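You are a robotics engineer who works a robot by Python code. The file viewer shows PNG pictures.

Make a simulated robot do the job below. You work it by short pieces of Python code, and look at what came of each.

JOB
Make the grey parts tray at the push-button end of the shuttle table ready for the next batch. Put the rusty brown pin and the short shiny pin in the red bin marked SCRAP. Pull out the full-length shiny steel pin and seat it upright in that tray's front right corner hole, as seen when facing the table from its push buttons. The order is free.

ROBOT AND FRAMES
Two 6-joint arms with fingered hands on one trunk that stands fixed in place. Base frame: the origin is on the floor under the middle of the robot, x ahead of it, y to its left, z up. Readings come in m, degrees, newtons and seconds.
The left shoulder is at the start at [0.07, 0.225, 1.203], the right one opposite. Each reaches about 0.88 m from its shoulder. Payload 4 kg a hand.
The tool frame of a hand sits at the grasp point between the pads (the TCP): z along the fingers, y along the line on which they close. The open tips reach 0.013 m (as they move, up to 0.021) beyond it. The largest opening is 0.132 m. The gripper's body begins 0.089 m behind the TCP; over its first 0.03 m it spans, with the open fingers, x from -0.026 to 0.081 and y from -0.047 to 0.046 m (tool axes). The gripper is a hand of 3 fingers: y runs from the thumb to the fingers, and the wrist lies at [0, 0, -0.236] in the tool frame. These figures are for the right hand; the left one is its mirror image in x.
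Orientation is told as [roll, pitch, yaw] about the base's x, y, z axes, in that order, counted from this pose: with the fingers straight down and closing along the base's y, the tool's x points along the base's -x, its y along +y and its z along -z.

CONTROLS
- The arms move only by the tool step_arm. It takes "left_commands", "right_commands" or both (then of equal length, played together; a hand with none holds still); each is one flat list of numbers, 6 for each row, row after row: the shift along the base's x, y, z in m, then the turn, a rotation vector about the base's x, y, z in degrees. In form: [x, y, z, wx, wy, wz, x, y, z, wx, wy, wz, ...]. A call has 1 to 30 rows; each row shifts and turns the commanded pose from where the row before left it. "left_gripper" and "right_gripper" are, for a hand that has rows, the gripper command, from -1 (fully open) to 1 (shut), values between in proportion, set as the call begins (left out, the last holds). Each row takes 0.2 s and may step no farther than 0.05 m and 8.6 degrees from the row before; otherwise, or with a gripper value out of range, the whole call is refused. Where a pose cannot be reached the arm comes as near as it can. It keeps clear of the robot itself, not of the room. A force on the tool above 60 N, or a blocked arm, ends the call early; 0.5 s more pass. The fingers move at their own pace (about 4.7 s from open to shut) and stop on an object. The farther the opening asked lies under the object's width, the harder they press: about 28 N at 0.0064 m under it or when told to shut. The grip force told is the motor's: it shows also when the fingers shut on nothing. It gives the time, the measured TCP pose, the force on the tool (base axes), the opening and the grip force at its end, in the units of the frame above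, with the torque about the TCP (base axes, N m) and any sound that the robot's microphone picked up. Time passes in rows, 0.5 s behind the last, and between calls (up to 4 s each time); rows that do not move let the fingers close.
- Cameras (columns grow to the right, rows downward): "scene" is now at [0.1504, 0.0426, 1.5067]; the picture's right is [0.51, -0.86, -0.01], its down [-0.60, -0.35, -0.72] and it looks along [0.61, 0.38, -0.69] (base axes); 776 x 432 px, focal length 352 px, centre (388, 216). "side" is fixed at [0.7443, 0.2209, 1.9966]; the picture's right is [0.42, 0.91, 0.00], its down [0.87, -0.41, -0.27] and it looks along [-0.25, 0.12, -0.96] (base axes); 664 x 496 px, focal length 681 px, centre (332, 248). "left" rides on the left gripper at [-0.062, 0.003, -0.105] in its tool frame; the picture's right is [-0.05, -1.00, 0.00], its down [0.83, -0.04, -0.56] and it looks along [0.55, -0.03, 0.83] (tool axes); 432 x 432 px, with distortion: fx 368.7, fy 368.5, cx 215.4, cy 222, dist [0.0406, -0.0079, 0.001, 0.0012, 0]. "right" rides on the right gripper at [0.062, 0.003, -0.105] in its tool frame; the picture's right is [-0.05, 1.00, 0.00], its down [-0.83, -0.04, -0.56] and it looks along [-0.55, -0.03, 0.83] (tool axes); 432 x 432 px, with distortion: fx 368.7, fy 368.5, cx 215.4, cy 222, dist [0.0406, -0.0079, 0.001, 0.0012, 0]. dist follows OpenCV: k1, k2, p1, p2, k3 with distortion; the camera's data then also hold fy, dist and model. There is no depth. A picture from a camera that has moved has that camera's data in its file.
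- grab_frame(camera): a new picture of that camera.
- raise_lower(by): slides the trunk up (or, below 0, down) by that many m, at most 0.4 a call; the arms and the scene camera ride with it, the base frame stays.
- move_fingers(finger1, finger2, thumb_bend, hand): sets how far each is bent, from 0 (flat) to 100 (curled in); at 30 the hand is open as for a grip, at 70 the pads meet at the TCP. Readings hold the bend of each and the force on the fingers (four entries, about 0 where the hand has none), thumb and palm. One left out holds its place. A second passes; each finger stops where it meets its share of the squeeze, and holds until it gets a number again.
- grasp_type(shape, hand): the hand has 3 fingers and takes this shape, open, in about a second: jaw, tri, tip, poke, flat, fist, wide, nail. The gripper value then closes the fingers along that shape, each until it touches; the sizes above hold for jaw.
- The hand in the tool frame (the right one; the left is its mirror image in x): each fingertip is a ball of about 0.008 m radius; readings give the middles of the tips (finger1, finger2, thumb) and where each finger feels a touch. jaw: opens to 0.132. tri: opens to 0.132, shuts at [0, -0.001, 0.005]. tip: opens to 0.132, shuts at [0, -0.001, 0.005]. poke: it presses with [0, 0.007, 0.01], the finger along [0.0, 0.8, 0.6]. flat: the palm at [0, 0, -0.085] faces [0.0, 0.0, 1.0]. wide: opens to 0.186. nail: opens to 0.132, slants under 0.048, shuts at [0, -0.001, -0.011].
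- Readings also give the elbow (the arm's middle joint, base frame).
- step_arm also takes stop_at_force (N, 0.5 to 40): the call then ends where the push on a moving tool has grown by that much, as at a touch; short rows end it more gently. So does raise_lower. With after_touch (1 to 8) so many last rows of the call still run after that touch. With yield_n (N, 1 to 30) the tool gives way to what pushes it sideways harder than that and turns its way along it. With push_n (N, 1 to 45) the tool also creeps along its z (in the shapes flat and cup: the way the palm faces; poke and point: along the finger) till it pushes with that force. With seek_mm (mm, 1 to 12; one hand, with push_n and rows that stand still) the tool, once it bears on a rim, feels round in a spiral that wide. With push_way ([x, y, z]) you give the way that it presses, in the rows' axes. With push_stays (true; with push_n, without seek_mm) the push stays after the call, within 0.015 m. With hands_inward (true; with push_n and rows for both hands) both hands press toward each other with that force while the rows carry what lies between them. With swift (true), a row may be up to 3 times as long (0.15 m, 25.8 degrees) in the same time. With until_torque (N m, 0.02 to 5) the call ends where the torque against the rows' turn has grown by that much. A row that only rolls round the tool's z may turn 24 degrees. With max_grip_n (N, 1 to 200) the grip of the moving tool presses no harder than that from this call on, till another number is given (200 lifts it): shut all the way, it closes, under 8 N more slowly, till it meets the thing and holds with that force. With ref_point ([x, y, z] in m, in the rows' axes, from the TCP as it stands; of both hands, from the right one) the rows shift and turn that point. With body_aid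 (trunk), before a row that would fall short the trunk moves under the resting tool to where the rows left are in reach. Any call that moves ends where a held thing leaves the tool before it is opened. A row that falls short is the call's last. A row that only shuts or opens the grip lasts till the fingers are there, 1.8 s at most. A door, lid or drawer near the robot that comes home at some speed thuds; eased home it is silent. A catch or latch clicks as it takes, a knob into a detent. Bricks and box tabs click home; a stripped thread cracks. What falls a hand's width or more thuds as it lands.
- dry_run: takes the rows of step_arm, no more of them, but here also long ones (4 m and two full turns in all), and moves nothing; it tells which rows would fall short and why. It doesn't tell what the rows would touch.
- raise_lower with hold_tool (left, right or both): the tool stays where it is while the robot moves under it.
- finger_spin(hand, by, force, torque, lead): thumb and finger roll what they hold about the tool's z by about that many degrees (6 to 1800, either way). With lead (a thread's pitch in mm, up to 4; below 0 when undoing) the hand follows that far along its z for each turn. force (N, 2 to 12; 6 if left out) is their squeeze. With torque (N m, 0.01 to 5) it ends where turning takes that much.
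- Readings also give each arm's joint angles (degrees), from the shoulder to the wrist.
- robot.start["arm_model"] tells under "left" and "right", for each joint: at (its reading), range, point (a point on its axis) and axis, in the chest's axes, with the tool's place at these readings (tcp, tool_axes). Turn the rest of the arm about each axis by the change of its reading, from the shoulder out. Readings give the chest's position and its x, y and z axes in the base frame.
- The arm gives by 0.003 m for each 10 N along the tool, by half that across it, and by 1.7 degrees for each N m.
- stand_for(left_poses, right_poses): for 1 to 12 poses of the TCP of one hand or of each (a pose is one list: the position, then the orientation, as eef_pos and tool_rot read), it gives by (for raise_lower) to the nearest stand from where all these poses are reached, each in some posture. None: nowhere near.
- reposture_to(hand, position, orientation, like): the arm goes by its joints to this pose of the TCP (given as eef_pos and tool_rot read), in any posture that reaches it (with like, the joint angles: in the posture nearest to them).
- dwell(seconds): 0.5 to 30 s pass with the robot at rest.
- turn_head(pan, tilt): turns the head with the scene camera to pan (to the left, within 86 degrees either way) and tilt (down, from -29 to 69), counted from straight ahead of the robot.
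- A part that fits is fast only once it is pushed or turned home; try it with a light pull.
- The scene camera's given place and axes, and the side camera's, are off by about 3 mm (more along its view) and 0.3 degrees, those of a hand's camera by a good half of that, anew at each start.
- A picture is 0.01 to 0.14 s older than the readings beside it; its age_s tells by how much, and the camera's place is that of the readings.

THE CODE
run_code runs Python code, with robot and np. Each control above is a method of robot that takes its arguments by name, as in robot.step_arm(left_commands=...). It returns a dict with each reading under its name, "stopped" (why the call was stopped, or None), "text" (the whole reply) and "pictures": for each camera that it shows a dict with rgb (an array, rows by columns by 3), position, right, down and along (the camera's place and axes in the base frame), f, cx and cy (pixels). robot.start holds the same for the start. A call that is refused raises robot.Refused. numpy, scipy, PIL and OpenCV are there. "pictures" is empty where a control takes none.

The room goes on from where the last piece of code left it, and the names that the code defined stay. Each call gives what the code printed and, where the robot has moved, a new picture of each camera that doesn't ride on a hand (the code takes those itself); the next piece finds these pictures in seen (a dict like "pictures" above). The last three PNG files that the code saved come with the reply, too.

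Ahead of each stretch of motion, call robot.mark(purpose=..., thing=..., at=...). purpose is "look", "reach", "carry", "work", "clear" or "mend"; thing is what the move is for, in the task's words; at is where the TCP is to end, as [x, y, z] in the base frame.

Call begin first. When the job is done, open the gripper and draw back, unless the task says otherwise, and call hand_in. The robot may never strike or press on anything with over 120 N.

Request:
begin()

```text
The code runs in /workdir/runs/start0.
time: 0.0
left_eef_pos: [0.5472, 0.2251, 1.2057]
left_tool_rot: [0.0, 0.1, 0.0]
left_wrist_force: [-0.6, 0.3, -0.2]
left_torque: [0.01, 0.01, 0.02]
left_finger_gap: 0.1319
left_grip_force: 0.0
left_shape: jaw
left_bend: [30.0, 30.0, 30.0]
left_finger forces: [0.1, 0.1, 0.0, 0.1, 0.0, 0.0]
left_fingertips: [[-0.0119, 0.0736, 0.0053], [0.0113, 0.0736, 0.0053], [0.0, -0.075, 0.003]]
left_joint angles: [160.8, 0.0, 0.0, 84.4, 0.0, -75.4, 90.0]
left_elbow: [0.2041, 0.2273, 1.4966]
right_eef_pos: [0.6602, -0.2239, 1.1114]
right_tool_rot: [0.1, 0.0, 0.1]
right_wrist_force: [0.0, 0.3, 0.6]
right_torque: [-0.02, 0.01, -0.03]
right_finger_gap: 0.132
right_grip_force: 0.1
right_shape: jaw
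right_bend: [30.0, 30.0, 30.0]
right_finger forces: [0.1, 0.0, 0.0, 0.0, 0.0, 0.1]
right_fingertips: [[0.0122, 0.0742, 0.0047], [-0.011, 0.0751, 0.0053], [0.0005, -0.0747, 0.0041]]
right_joint angles: [135.1, 0.0, 0.0, 59.2, 0.1, -74.8, -90.1]
right_elbow: [0.3211, -0.2276, 1.4102]
trunk travel left (down, up): [-0.736, 0.104]
chest position: [0.0231, 0.0002, 1.2021]
chest axes: [[0.9998, 0.0, -0.0192], [0.0, 1.0, 0.0], [0.0192, 0.0, 0.9998]]
head pan, tilt: [30.9, 42.9]
at 0 s; pictures: scene, side
```

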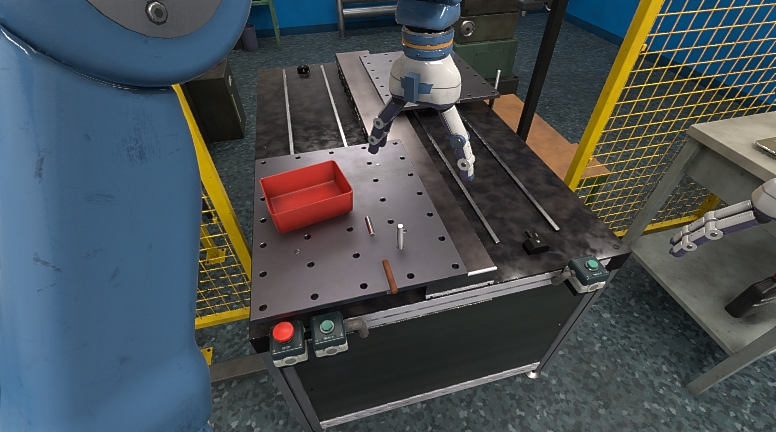

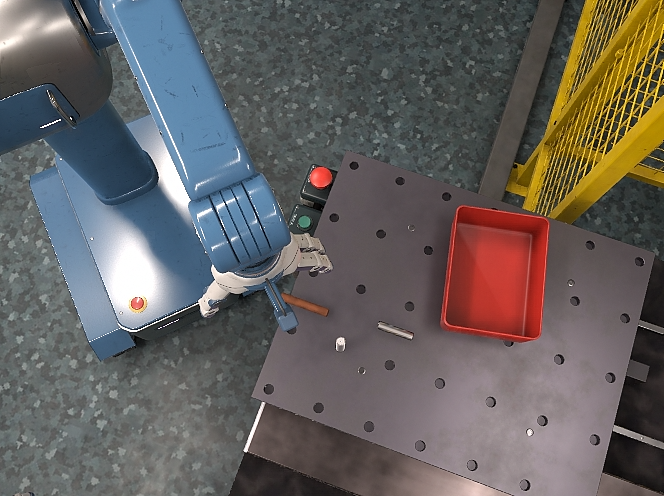

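```python
from PIL import Image
import cv2
print(robot.start.keys())
P=robot.start['pictures']
for k,v in P.items():
    print(k,{a:b for a,b in v.items() if a!='rgb'})
print(robot.start['arm_model'])
def crop(p,box,s,name):
    im=Image.fromarray(p['rgb']).crop(box)
    im=im.resize((im.width*s,im.height*s),Image.BICUBIC); im.save(name)
crop(P['side'],(240,240,460,440),5,'a.png')
crop(P['scene'],(320,190,500,320),6,'b.png')
l=robot.grab_frame(camera='left')
print(l['text'])
L0=l['pictures']['left'];print({a:b for a,b in L0.items() if a!='rgb'})
crop(L0,(0,0,432,432),2,'c.png')
```

```text
dict_keys(['stopped', 'text', 'time', 'left_eef_pos', 'left_tool_rot', 'left_wrist_force', 'left_torque', 'left_finger_gap', 'left_grip_force', 'left_shape', 'left_bend', 'left_finger forces', 'left_fingertips', 'left_joint angles', 'left_elbow', 'right_eef_pos', 'right_tool_rot', 'right_wrist_force', 'right_torque', 'right_finger_gap', 'right_grip_force', 'right_shape', 'right_bend', 'right_finger forces', 'right_fingertips', 'right_joint angles', 'right_elbow', 'trunk travel left (down, up)', 'chest position', 'chest axes', 'head pan, tilt', 'pictures', 'arm_model'])
scene {'position': array([0.1504, 0.0426, 1.5067]), 'right': array([ 0.513 , -0.8583, -0.0099]), 'down': array([-0.5987, -0.3496, -0.7206]), 'along': array([ 0.615 ,  0.3756, -0.6933]), 'f': 351.6, 'cx': 388.0, 'cy': 216.0, 'age_s': 0.036}
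right {'position': array([ 0.5982, -0.2226,  1.2171]), 'right': array([5.190e-02, 9.986e-01, 8.000e-04]), 'down': array([ 0.8305, -0.0436,  0.5553]), 'along': array([ 0.5545, -0.028 , -0.8316]), 'f': 368.7, 'cx': 215.4, 'cy': 222.0, 'fy': 368.5, 'dist': array([ 0.0406, -0.0079,  0.001 ,  0.0012,  0.    ]), 'model': 'radial', 'age_s': 0.029}
left {'position': array([0.6101, 0.2276, 1.3111]), 'right': array([ 5.280e-02, -9.987e-01, -9.000e-04]), 'down': array([-0.8281, -0.0442,  0.5588]), 'along': array([-0.558 , -0.0287, -0.8294]), 'f': 368.7, 'cx': 215.4, 'cy': 222.0, 'fy': 368.5, 'dist': array([ 0.0406, -0.0079,  0.001 ,  0.0012,  0.    ]), 'model': 'radial', 'age_s': 0.041}
side {'position': array([0.7443, 0.2209, 1.9966]), 'right': array([0.4234, 0.906 , 0.    ]), 'down': array([ 0.8717, -0.4074, -0.2724]), 'along': array([-0.2468,  0.1153, -0.9622]), 'f': 681.4, 'cx': 332.0, 'cy': 248.0, 'age_s': 0.024}
{'left': {'at': [160.82, 0.0, 0.0, 84.39, 0.0, -75.42, 90.0], 'range': [[-66.0, 170.0], [-23.0, 147.0], [0.0, 0.0], [2.0, 144.0], [-164.0, 164.0], [-115.0, 115.0], [-172.0, 172.0]], 'point': [[0.0468, 0.155, 0.0013], [0.0468, 0.225, 0.0013], [0.0769, 0.225, 0.0933], [0.1755, 0.225, 0.2987], [0.2811, 0.225, 0.306], [0.4919, 0.225, 0.2594], [0.4939, 0.225, 0.2045]], 'axis': [[0.0, -1.0, 0.0], [-0.9506, 0.0, 0.3104], [0.0, 0.0, 0.0], [0.0, 1.0, -0.0001], [-0.9764, 0.0, 0.2159], [0.0, -1.0, 0.0], [-0.0369, 0.0, 0.9993]], 'slides': [False, False, False, False, False, False, False], 'tcp': [0.5006, 0.225, 0.0232], 'tool_axes': [[-0.9993, 0.0, -0.0369], [0.0, 1.0, 0.0], [0.0369, 0.0, -0.9993]]}, 'right': {'at': [135.09, 0.02, 0.0, 59.18, 0.1, -74.78, -90.13], 'range': [[-66.0, 170.0], [-23.0, 147.0], [0.0, 0.0], [2.0, 144.0], [-164.0, 164.0], [-115.0, 115.0], [-172.0, 172.0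]], 'point': [[0.0468, -0.155, 0.0013], [0.0468, -0.225, 0.0013], [0.1138, -0.225, 0.0712], [0.2918, -0.2251, 0.2133], [0.3975, -0.2251, 0.2197], [0.6079, -0.2251, 0.1712], [0.61, -0.225, 0.1163]], 'axis': [[0.0, -1.0, 0.0], [0.7216, 0.0, -0.6923], [0.0, 0.0, 0.0], [0.0002, 1.0, 0.0002], [0.9744, -0.0001, -0.2248], [-0.0006, -1.0, -0.0019], [0.0389, 0.0019, -0.9992]], 'slides': [False, False, False, False, False, False, False], 'tcp': [0.6171, -0.2247, -0.0649], 'tool_axes': [[-0.9992, -0.0015, -0.0389], [-0.0016, 1.0, 0.0018], [0.0389, 0.0019, -0.9992]]}}
taken
{'position': array([0.6101, 0.2276, 1.3111]), 'right': array([ 5.280e-02, -9.987e-01, -9.000e-04]), 'down': array([-0.8281, -0.0442,  0.5588]), 'along': array([-0.558 , -0.0287, -0.8294]), 'f': 368.7, 'cx': 215.4, 'cy': 222.0, 'fy': 368.5, 'dist': array([ 0.0406, -0.0079,  0.001 ,  0.0012,  0.    ]), 'model': 'radial', 'age_s': 0.041}
at 0 s; pictures: a.png, b.png, c.png
```

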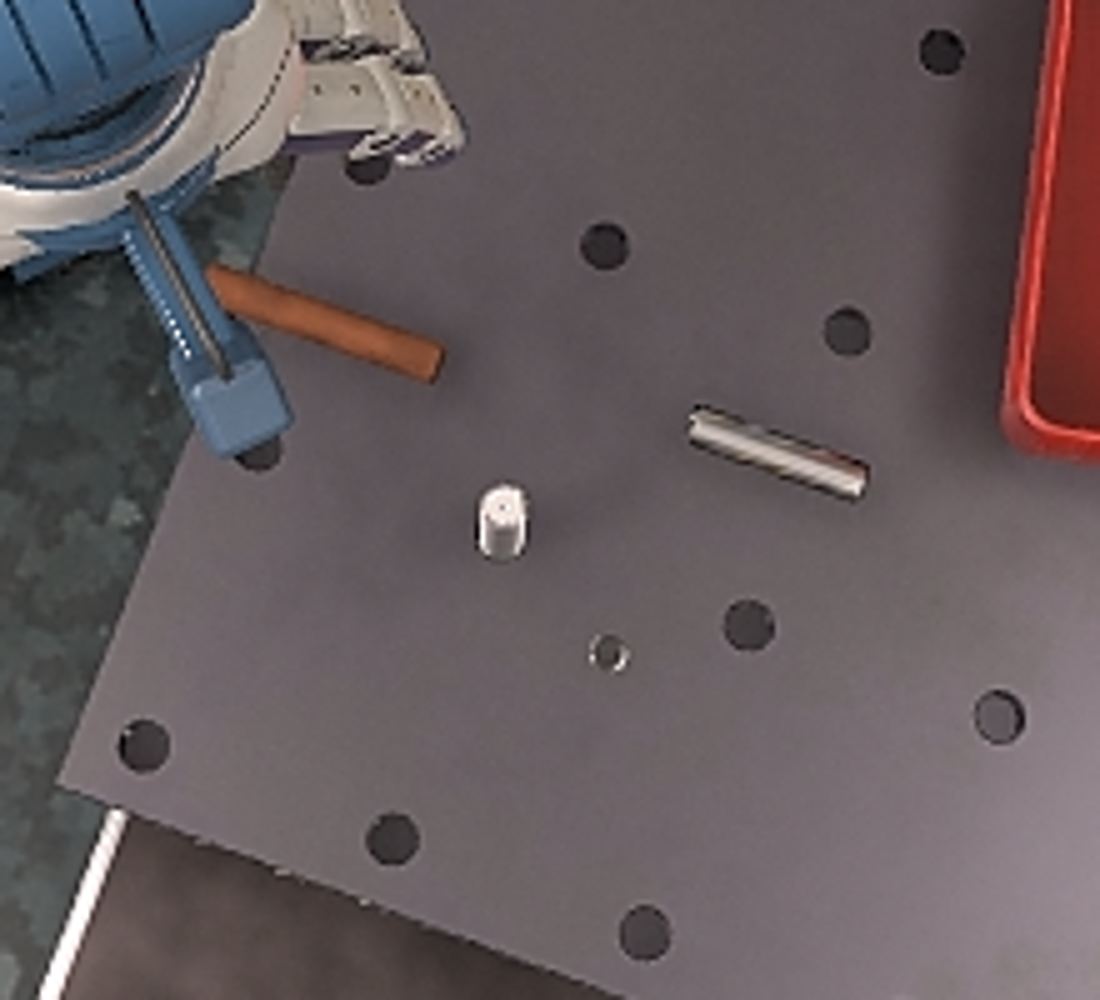

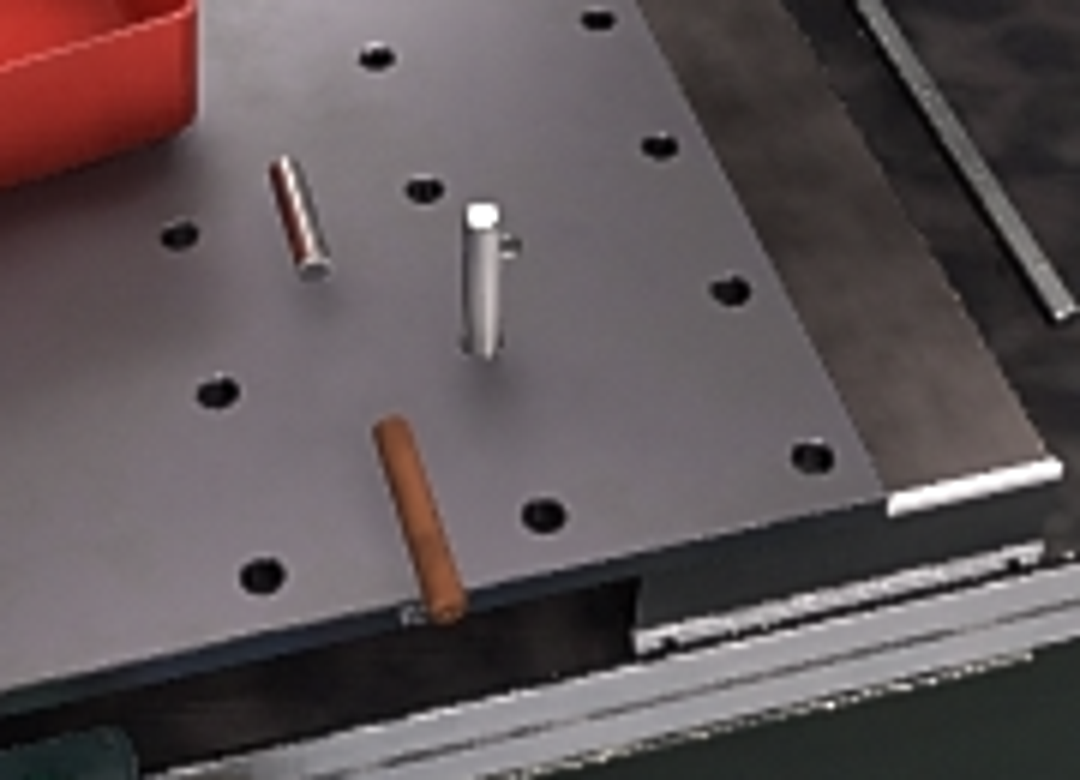

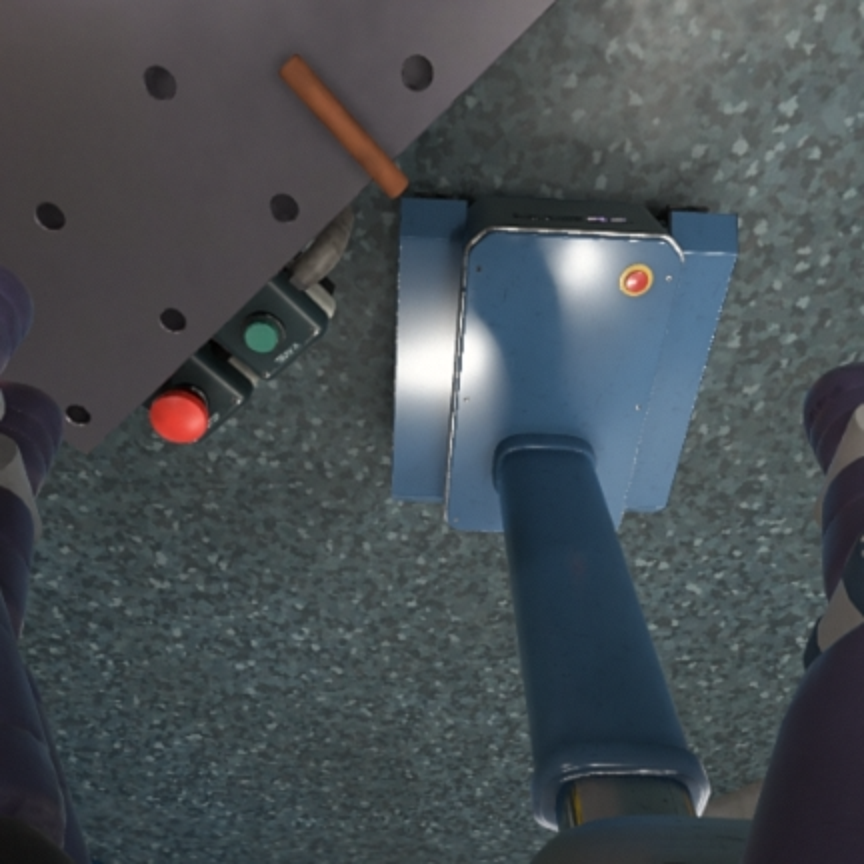

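```python
from scipy.spatial.transform import Rotation as Rot
def ray(p,uv):
    u,v=uv
    if 'dist' in p:
        K=np.array([[p['f'],0,p['cx']],[0,p['fy'],p['cy']],[0,0,1]])
        x,y=cv2.undistortPoints(np.array([[[u,v]]],float),K,np.array(p['dist']))[0,0]
    else:
        x=(u-p['cx'])/p['f'];y=(v-p['cy'])/p['f']
    d=p['along']+x*p['right']+y*p['down']
    return np.array(p['position']),d/np.linalg.norm(d)
def proj(p,X):
    d=np.array(X)-p['position']; c=np.array([d@p['right'],d@p['down'],d@p['along']])
    if 'dist' in p:
        K=np.array([[p['f'],0,p['cx']],[0,p['fy'],p['cy']],[0,0,1]])
        return cv2.projectPoints(c[None],np.zeros(3),np.zeros(3),K,np.array(p['dist']))[0][0,0]
    return np.array([p['cx']+p['f']*c[0]/c[2],p['cy']+p['f']*c[1]/c[2]])
def tri(obs):
    A=np.zeros((3,3));b=np.zeros(3);R=[]
    for p,uv in obs:
        o,d=ray(p,uv);M=np.eye(3)-np.outer(d,d);A+=M;b+=M@o;R.append((o,M))
    X=np.linalg.solve(A,b)
    return X,[round(float(np.linalg.norm(M@(X-o))),4) for o,M in R]
def onz(p,uv,z):
    o,d=ray(p,uv);return o+d*(z-o[2])/d[2]
np.set_printoptions(precision=4,suppress=True)
S=P['side'];C=P['scene']
sd=lambda x,y:(240+x/5-.5,240+y/5-.5)
sc=lambda x,y:(320+x/6-.5,190+y/6-.5)
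lf=lambda x,y:(x/2-.5,y/2-.5)
pts={'corner':[(S,sd(144,745)),(C,sc(812,457))],
'h(0,1)':[(S,sd(393,838)),(C,sc(730,290))],
'h(0,2)':[(S,sd(645,932)),(C,sc(660,146))],
'h(1,0)':[(S,sd(258,448)),(C,sc(543,515)),(L0,lf(417,72))],
'h(2,0)':[(S,sd(367,162)),(C,sc(262,576)),(L0,lf(284,207))],
'h(2,1)':[(S,sd(604,246)),(C,sc(217,392)),(L0,lf(160,82))],
'h(2,2)':[(S,sd(847,331)),(C,sc(180,236))],
'h(1,2)':[(S,sd(749,625)),(C,sc(424,189))],
'pintop':[(S,sd(504,505)),(C,sc(483,213))],
'pinbase':[(S,sd(502,536)),(C,sc(483,346))],
'short near':[(S,sd(694,424)),(C,sc(314,265))],
'short far':[(S,sd(865,481)),(C,sc(282,165))],
'rust far':[(S,sd(438,364)),(C,sc(390,428)),(L0,lf(289,65))],
'rust near':[(S,sd(210,283)),(C,sc(449,608)),(L0,lf(399,189))],
'traycorner':[(S,sd(58,783)),(C,sc(886,493))],
}
T={}
for k,o in pts.items():
    T[k],e=tri(o);print(k,T[k],e)
    if len(o)==3: print('   ',tri(o[:2]),tri(o[1:]),tri([o[0],o[2]]))
crop(S,(420,180,580,360),5,'a.png')
crop(C,(240,140,400,260),6,'b.png')
crop(P['right'],(0,0,432,432),2,'c.png')
```

```text
corner [0.629  0.1651 0.8999] [0.0017, 0.0017]
h(0,1) [0.6883 0.2245 0.9004] [0.0019, 0.0019]
h(0,2) [0.7474 0.2836 0.9008] [0.0018, 0.0018]
h(1,0) [0.5573 0.2351 0.9004] [0.0014, 0.0031, 0.0024]
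    (array([0.5577, 0.2365, 0.8993]), [0.002, 0.002]) (array([0.5563, 0.2351, 0.9018]), [0.0026, 0.0026]) (array([0.552 , 0.2341, 0.8612]), [0.001, 0.001])
h(2,0) [0.486  0.3063 0.8989] [0.0006, 0.0033, 0.0032]
    (array([0.4859, 0.3079, 0.8992]), [0.0018, 0.0018]) (array([0.4857, 0.3062, 0.8995]), [0.0032, 0.0032]) (array([0.4807, 0.3076, 0.8767]), [0.0008, 0.0008])
h(2,1) [0.5448 0.3651 0.8999] [0.0009, 0.0041, 0.0039]
    (array([0.5449, 0.3669, 0.9007]), [0.0022, 0.0022]) (array([0.5441, 0.3646, 0.901 ]), [0.004, 0.004]) (array([0.5418, 0.3679, 0.8784]), [0.0001, 0.0001])
h(2,2) [0.6041 0.4263 0.9003] [0.0019, 0.0019]
h(1,2) [0.6759 0.3552 0.9008] [0.0021, 0.0021]
pintop [0.6168 0.2956 0.9691] [0.0018, 0.0018]
pinbase [0.617  0.2952 0.8972] [0.0011, 0.0011]
short near [0.6114 0.3666 0.9087] [0.0021, 0.0021]
short far [0.6512 0.4079 0.9094] [0.0019, 0.0019]
rust far [0.558  0.2983 0.9076] [0.0015, 0.0034, 0.0034]
    (array([0.5587, 0.3002, 0.9068]), [0.0019, 0.0019]) (array([0.5568, 0.2976, 0.9096]), [0.0032, 0.0032]) (array([0.5526, 0.3014, 0.8679]), [0.0002, 0.0002])
rust near [0.5026 0.2423 0.9077] [0.0014, 0.0025, 0.0025]
    (array([0.5031, 0.2438, 0.9063]), [0.0014, 0.0014]) (array([0.5016, 0.242 , 0.9091]), [0.0023, 0.0023]) (array([0.509 , 0.2405, 0.9321]), [0.0015, 0.0015])
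traycorner [0.6282 0.136  0.899 ] [0.002, 0.002]
at 0 s; pictures: a.png, b.png, c.png
```

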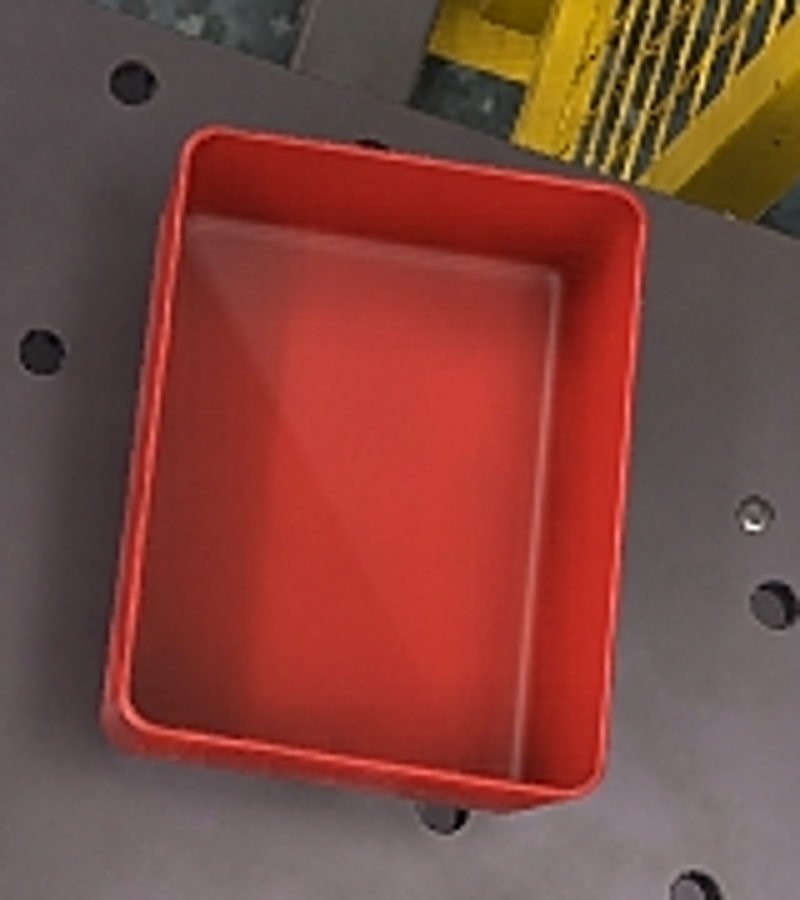

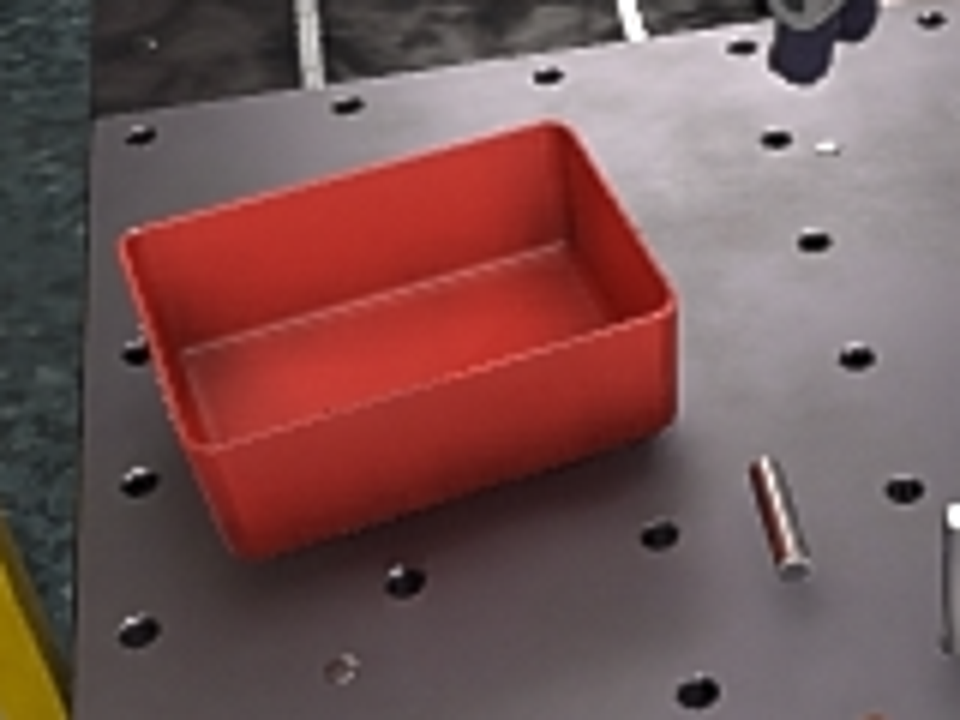

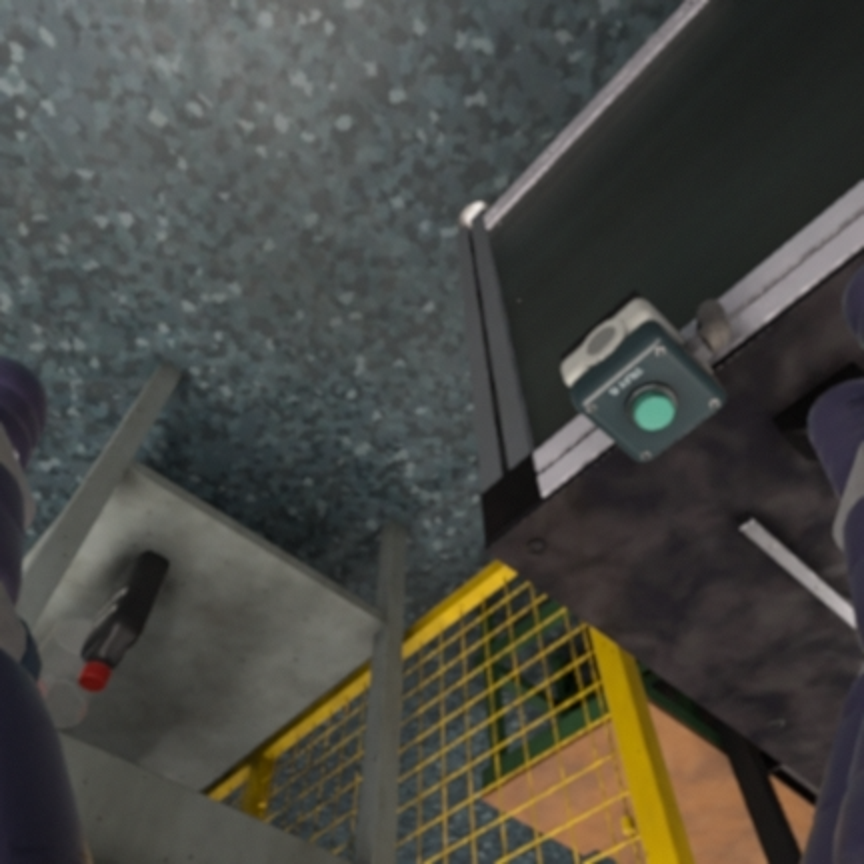

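```python
def avg(cam,n=6):
    ps=[robot.grab_frame(camera=cam)['pictures'][cam] for _ in range(n)]
    p=dict(ps[-1]);p['rgb']=np.mean([q['rgb'].astype(float) for q in ps],0).round().astype(np.uint8);return p
S=avg('side');C=avg('scene');L0=avg('left')
S0,C0=S,C
sd2=lambda x,y:(420+x/5-.5,180+y/5-.5)
sc2=lambda x,y:(240+x/6-.5,140+y/6-.5)
rim=[]
for a,b in [((192,136),(208,448)),((638,194),(124,240)),((596,787),(560,122)),((128,718),(674,305))]:
    X,e=tri([(S,sd2(*a)),(C,sc2(*b))]);rim.append(X);print(X,e)
rim=np.array(rim);print('bin centre',rim.mean(0),np.linalg.norm(rim[1]-rim[0]),np.linalg.norm(rim[2]-rim[1]),np.degrees(np.arctan2(*(rim[1]-rim[0])[1::-1])))
def blob(p,uv,r=9):
    u,v=int(round(uv[0])),int(round(uv[1]))
    g=p['rgb'].astype(float).mean(2)[v-r:v+r+1,u-r:u+r+1]
    if g.shape!=(2*r+1,2*r+1): return None
    G=cv2.resize(g,None,fx=8,fy=8,interpolation=cv2.INTER_CUBIC)
    bg=np.median(np.r_[g[0],g[-1],g[:,0],g[:,-1]]);fg=np.median(g[r-2:r+3,r-2:r+3])
    m=(G<(bg+fg)/2).astype(np.uint8)
    cs,_=cv2.findContours(m,cv2.RETR_EXTERNAL,cv2.CHAIN_APPROX_NONE)
    if not cs: return None
    c=max(cs,key=cv2.contourArea)
    if len(c)<10: return None
    (x,y),(a,b),t=cv2.fitEllipse(c)
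    return np.array([u-r+(x+.5)/8-.5,v-r+(y+.5)/8-.5]),a/8,b/8,bg-fg
o=onz(S,sd(144,745),.9);e1=np.array([-.0715,.0712,0]);e2=np.array([.0592,.0593,0])
A=[];B=[]
for i in range(5):
  for j in range(7):
    r=blob(S,proj(S,o+i*e1+j*e2))
    if r and r[3]>15 and 8<r[1]<11.5 and r[2]<11.5:
        X=onz(S,r[0],.9);dist=(X-S['position'])@S['along']
        print(i,j,X,round(r[1]*dist/S['f'],4),round(r[2]*dist/S['f'],4));A.append([1,i,j]);B.append(X[:2])
A=np.array(A);B=np.array(B);G=np.linalg.lstsq(A,B,rcond=None)[0];print(G,np.abs(A@G-B).max(1))
print(np.linalg.norm(G[1]),np.linalg.norm(G[2]),np.degrees(np.arctan2(G[1,1],G[1,0])),np.degrees(np.arctan2(G[2,1],G[2,0])))
print(robot.stand_for(left_poses=[[.617,.295,.945,0,0,45],[.629,.165,.945,0,0,45],[.53,.27,.897,0,0,45],[.631,.387,.897,0,0,45],[*rim.mean(0)[:2],.92,0,0,45],[*rim.mean(0)[:2],1.03,0,0,45]])['text'])
crop(C,(350,30,500,200),6,'a.png')
crop(S,(250,320,370,410),9,'b.png')
crop(C,(380,210,470,280),12,'c.png')
```

```text
[0.5039 0.5547 0.9701] [0.0002, 0.0002]
[0.5802 0.6752 0.9684] [0.001, 0.001]
[0.7388 0.5695 0.9685] [0.0014, 0.0014]
[0.66   0.4515 0.9693] [0.0022, 0.0022]
bin centre [0.6207 0.5627 0.9691] 0.142613599609402 0.1906815202258644 57.65374832879619
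0 0 [0.63   0.1633 0.9   ] 0.0159 0.017
0 1 [0.6893 0.2225 0.9   ] 0.0161 0.0168
0 2 [0.7485 0.2817 0.9   ] 0.0162 0.0176
1 2 [0.677  0.3531 0.9   ] 0.0161 0.0168
1 3 [0.7363 0.4124 0.9   ] 0.0166 0.0179
2 1 [0.5462 0.3652 0.9   ] 0.0157 0.0159
2 2 [0.6055 0.4248 0.9   ] 0.0155 0.0165
2 5 [0.7836 0.6027 0.9   ] 0.0164 0.0179
2 6 [0.843  0.6619 0.9   ] 0.016 0.0179
3 0 [0.4153 0.3778 0.9   ] 0.0148 0.0163
3 1 [0.4747 0.4369 0.9   ] 0.0148 0.0165
3 2 [0.5341 0.4961 0.9   ] 0.0148 0.016
3 5 [0.7121 0.6743 0.9   ] 0.0151 0.0172
3 6 [0.7713 0.7334 0.9   ] 0.0152 0.0176
4 0 [0.3439 0.4493 0.9   ] 0.014 0.0157
4 1 [0.4032 0.5087 0.9   ] 0.014 0.0159
4 2 [0.4622 0.568  0.9   ] 0.0147 0.016
4 5 [0.6407 0.7458 0.9   ] 0.0139 0.0168
4 6 [0.7   0.805 0.9  ] 0.0137 0.0173
[[ 0.6299  0.1631]
 [-0.0715  0.0715]
 [ 0.0593  0.0593]] [0.0002 0.0001 0.0001 0.0001 0.0001 0.0002 0.0001 0.0001 0.0001 0.
 0.0001 0.0002 0.0001 0.0002 0.0001 0.0001 0.0003 0.0001 0.0001]
0.10116095377847742 0.083887989521887 134.98617990973344 44.96892236028073
by: None
at 0 s; pictures: scene, side, a.png, b.png, c.png
```

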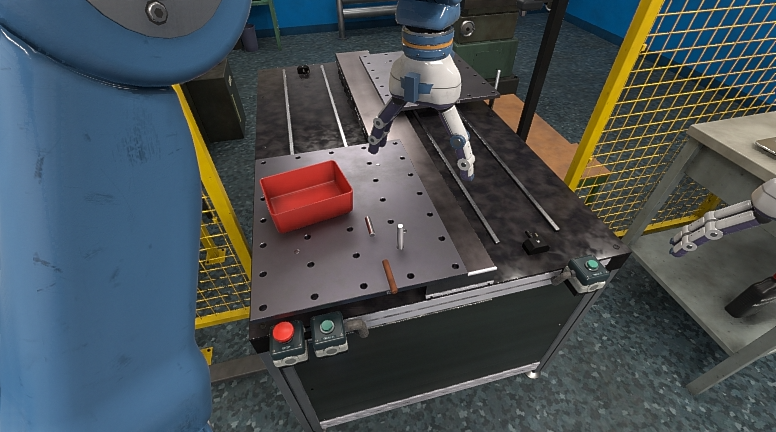

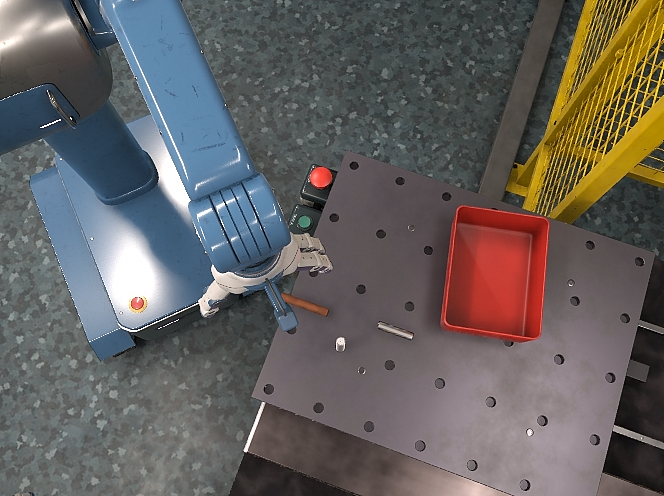

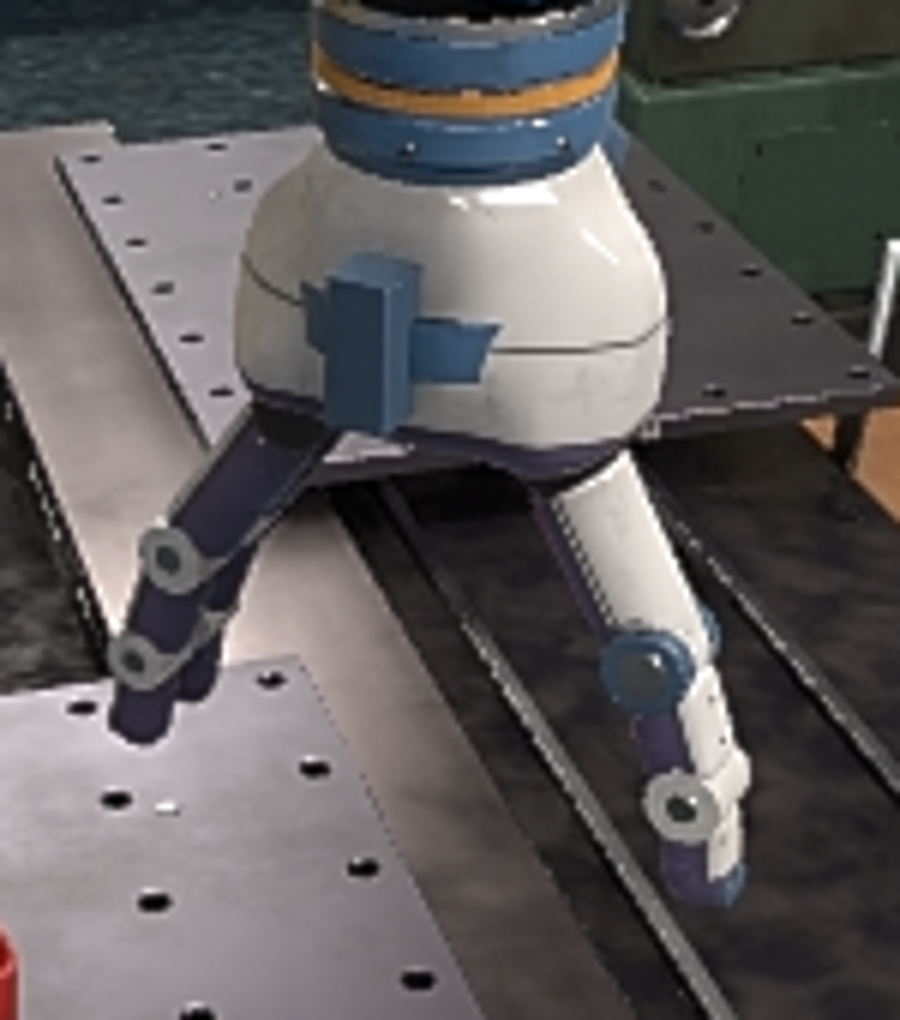

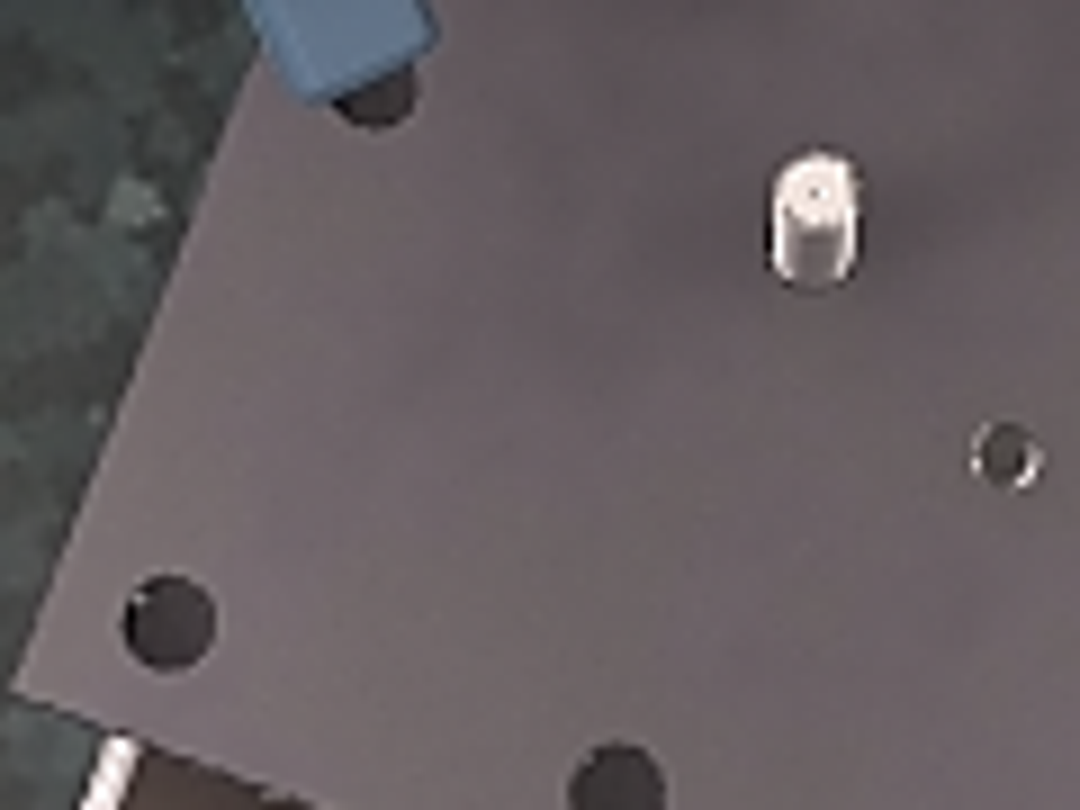

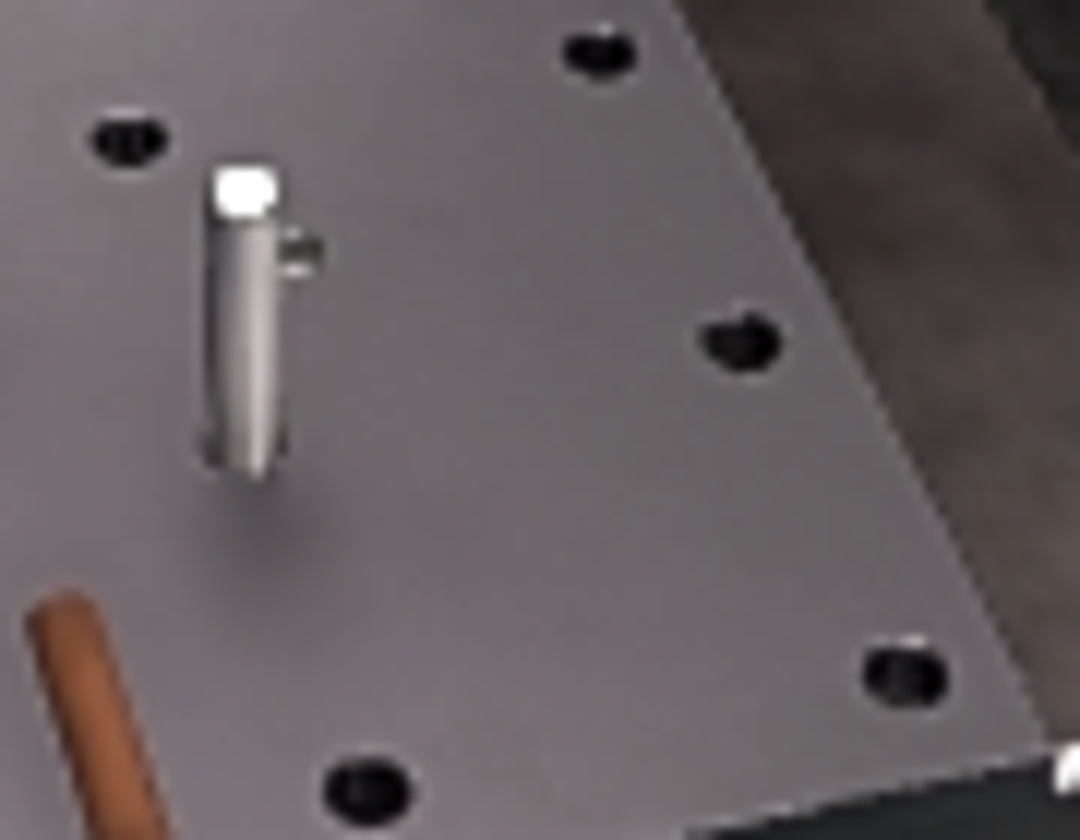

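```python
bc=rim.mean(0)
for p in [[.617,.295,.945,0,0,45],[.629,.165,.945,0,0,45],[.53,.27,.897,0,0,45],[.631,.387,.897,0,0,45],[*bc[:2],.92,0,0,45],[*bc[:2],1.03,0,0,45],[.59,.55,.92,0,0,45]]:
    print(np.array(p),robot.stand_for(left_poses=[[float(x) for x in p]])['text'])
    d=np.array(p[:3])-robot.start['left_eef_pos']
    print('   ',robot.dry_run(left_commands=[*map(float,d),0,0,p[5]])['text'])
```

```text
[ 0.617  0.295  0.945  0.     0.    45.   ] by: 0.0
    every row is in reach
left fingertips at the last pose, as now bent (base frame): [[0.571, 0.356, 0.939], [0.554, 0.339, 0.939], [0.668, 0.242, 0.94]]
[ 0.629  0.165  0.945  0.     0.    45.   ] by: 0.0
    every row is in reach
left fingertips at the last pose, as now bent (base frame): [[0.583, 0.226, 0.939], [0.566, 0.209, 0.939], [0.68, 0.112, 0.94]]
[ 0.53   0.27   0.897  0.     0.    45.   ] by: 0.0
    every row is in reach
left fingertips at the last pose, as now bent (base frame): [[0.484, 0.331, 0.891], [0.467, 0.314, 0.891], [0.581, 0.217, 0.892]]
[ 0.631  0.387  0.897  0.     0.    45.   ] by: 0.0
    every row is in reach
left fingertips at the last pose, as now bent (base frame): [[0.585, 0.448, 0.891], [0.568, 0.431, 0.891], [0.682, 0.334, 0.892]]
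[ 0.6207  0.5627  0.92    0.      0.     45.    ] by: None
    left hand would fall short: row 1 (row 1: the arm is stretched; short by 0.004 m and 0.0 degrees; the last pose is in reach with the trunk moved by -0.05 m; with body_aid the robot looks for a place from which the rows are in reach)
left fingertips at the last pose, as now bent (base frame): [[0.575, 0.623, 0.914], [0.558, 0.606, 0.914], [0.671, 0.51, 0.915]]
[ 0.6207  0.5627  1.03    0.      0.     45.    ] by: None
    left hand would fall short: row 1 (row 1: the arm is stretched; short by 0.006 m and 1.0 degrees; the last pose is in reach with the trunk moved by 0.05 m; with body_aid the robot looks for a place from which the rows are in reach)
left fingertips at the last pose, as now bent (base frame): [[0.575, 0.623, 1.024], [0.558, 0.606, 1.024], [0.671, 0.51, 1.025]]
[ 0.59  0.55  0.92  0.    0.   45.  ] by: None
    every row is in reach
left fingertips at the last pose, as now bent (base frame): [[0.544, 0.611, 0.914], [0.527, 0.594, 0.914], [0.641, 0.497, 0.915]]
at 0 s; pictures: scene, side
```

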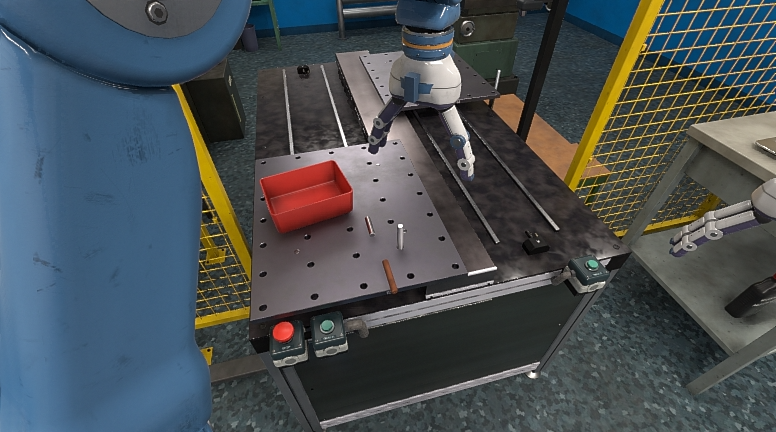

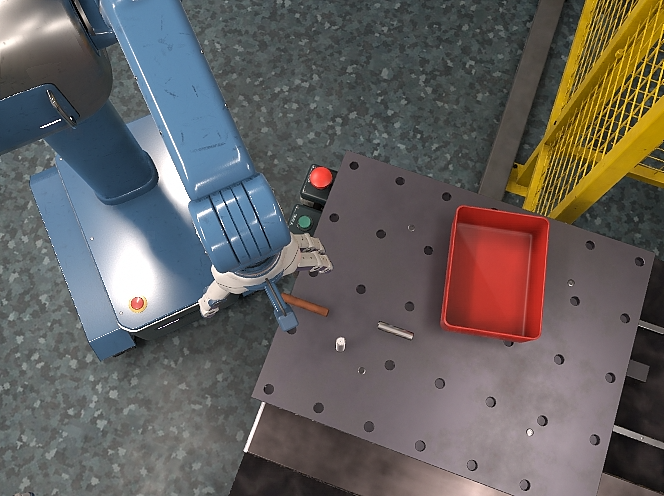

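```python
last=robot.start
KEYS=['time','left_eef_pos','left_tool_rot','left_wrist_force','left_torque','left_finger_gap','left_grip_force','left_finger forces','left_fingertips','left_joint angles','left_elbow']
def show(r):
    print('stopped:',r['stopped'])
    print('\n'.join(l for l in r['text'].split('\n') if not l.startswith(('right_','chest axes','head','trunk travel'))))
def Rof(rpy): return Rot.from_euler('xyz',rpy,degrees=True)
def rows_for(pts,rpy=None,n=10,p0=None,r0=None,turn=(0,1)):
    """Bezier from the present TCP over control points pts, eased in and out"""
    p0=np.array(last['left_eef_pos'] if p0 is None else p0,float);r0=Rof(last['left_tool_rot'] if r0 is None else r0)
    cp=np.array([p0]+[np.array(p,float) for p in pts])
    from math import comb
    t=np.linspace(0,1,400);k=len(cp)-1
    cur=sum(comb(k,i)*((1-t)**(k-i)*t**i)[:,None]*cp[i] for i in range(k+1))
    s=np.r_[0,np.cumsum(np.linalg.norm(np.diff(cur,axis=0),axis=1))];s/=s[-1]
    u=np.linspace(0,1,n+1);e=0.25*u+0.75*(1-np.cos(np.pi*u))/2
    X=np.stack([np.interp(e,s,cur[:,i]) for i in range(3)],1)
    w=np.zeros(3) if rpy is None else (Rof(rpy)*r0.inv()).as_rotvec(degrees=True)
    et=np.clip((e-turn[0])/(turn[1]-turn[0]),0,1)
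    return np.c_[np.diff(X,axis=0),np.diff(et)[:,None]*w],X
def step(rows,**kw):
    global last
    last=robot.step_arm(left_commands=[float(x) for x in np.ravel(rows)],**kw);return last
tgt=[.6165,.2945,1.0]
rows,X=rows_for([[.6165,.2945,1.12],tgt],[0,0,45],n=13)
print(robot.dry_run(left_commands=[float(x) for x in rows.ravel()])['text'])
robot.mark(purpose='reach',thing='full-length shiny steel pin',at=[.6165,.2945,.95])
show(step(rows,left_gripper=0.3))
L1=avg('left');print({a:b for a,b in L1.items() if a!='rgb'})
crop(L1,(0,0,432,432),3,'c.png')
```

```text
every row is in reach
left fingertips at the last pose, as now bent (base frame): [[0.57, 0.355, 0.994], [0.553, 0.338, 0.994], [0.667, 0.241, 0.995]]
stopped: None
time: 3.6
left_eef_pos: [0.6145, 0.2952, 0.9972]
left_tool_rot: [0.1, -0.1, 44.8]
left_wrist_force: [0.5, -0.2, 0.4]
left_torque: [-0.01, 0.03, 0.02]
left_finger_gap: 0.0452
left_grip_force: 0.2
left_shape: jaw
left_bend: [56.0, 56.0, 56.0]
left_finger forces: [0.0, 0.0, 0.1, 0.1, 0.0, 0.1]
left_fingertips: [[-0.0123, 0.0309, 0.0055], [0.0121, 0.03, 0.0046], [0.0002, -0.0318, 0.0042]]
left_joint angles: [135.0, 9.9, 0.0, 80.3, -8.7, -53.5, 132.9]
left_elbow: [0.3125, 0.2815, 1.4053]
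left joints allow a turn about the tool's z of: [300.0, -40.0]
chest position: [0.0231, 0.0003, 1.2021]
{'position': array([0.6572, 0.3403, 1.1026]), 'right': array([ 0.7415, -0.6709, -0.0005]), 'down': array([-0.5577, -0.6168,  0.5555]), 'along': array([-0.373 , -0.4116, -0.8315]), 'f': 368.7, 'cx': 215.4, 'cy': 222.0, 'fy': 368.5, 'dist': array([ 0.0406, -0.0079,  0.001 ,  0.0012,  0.    ]), 'model': 'radial', 'age_s': 0.036}
at 4 s; pictures: scene, side, c.png
```

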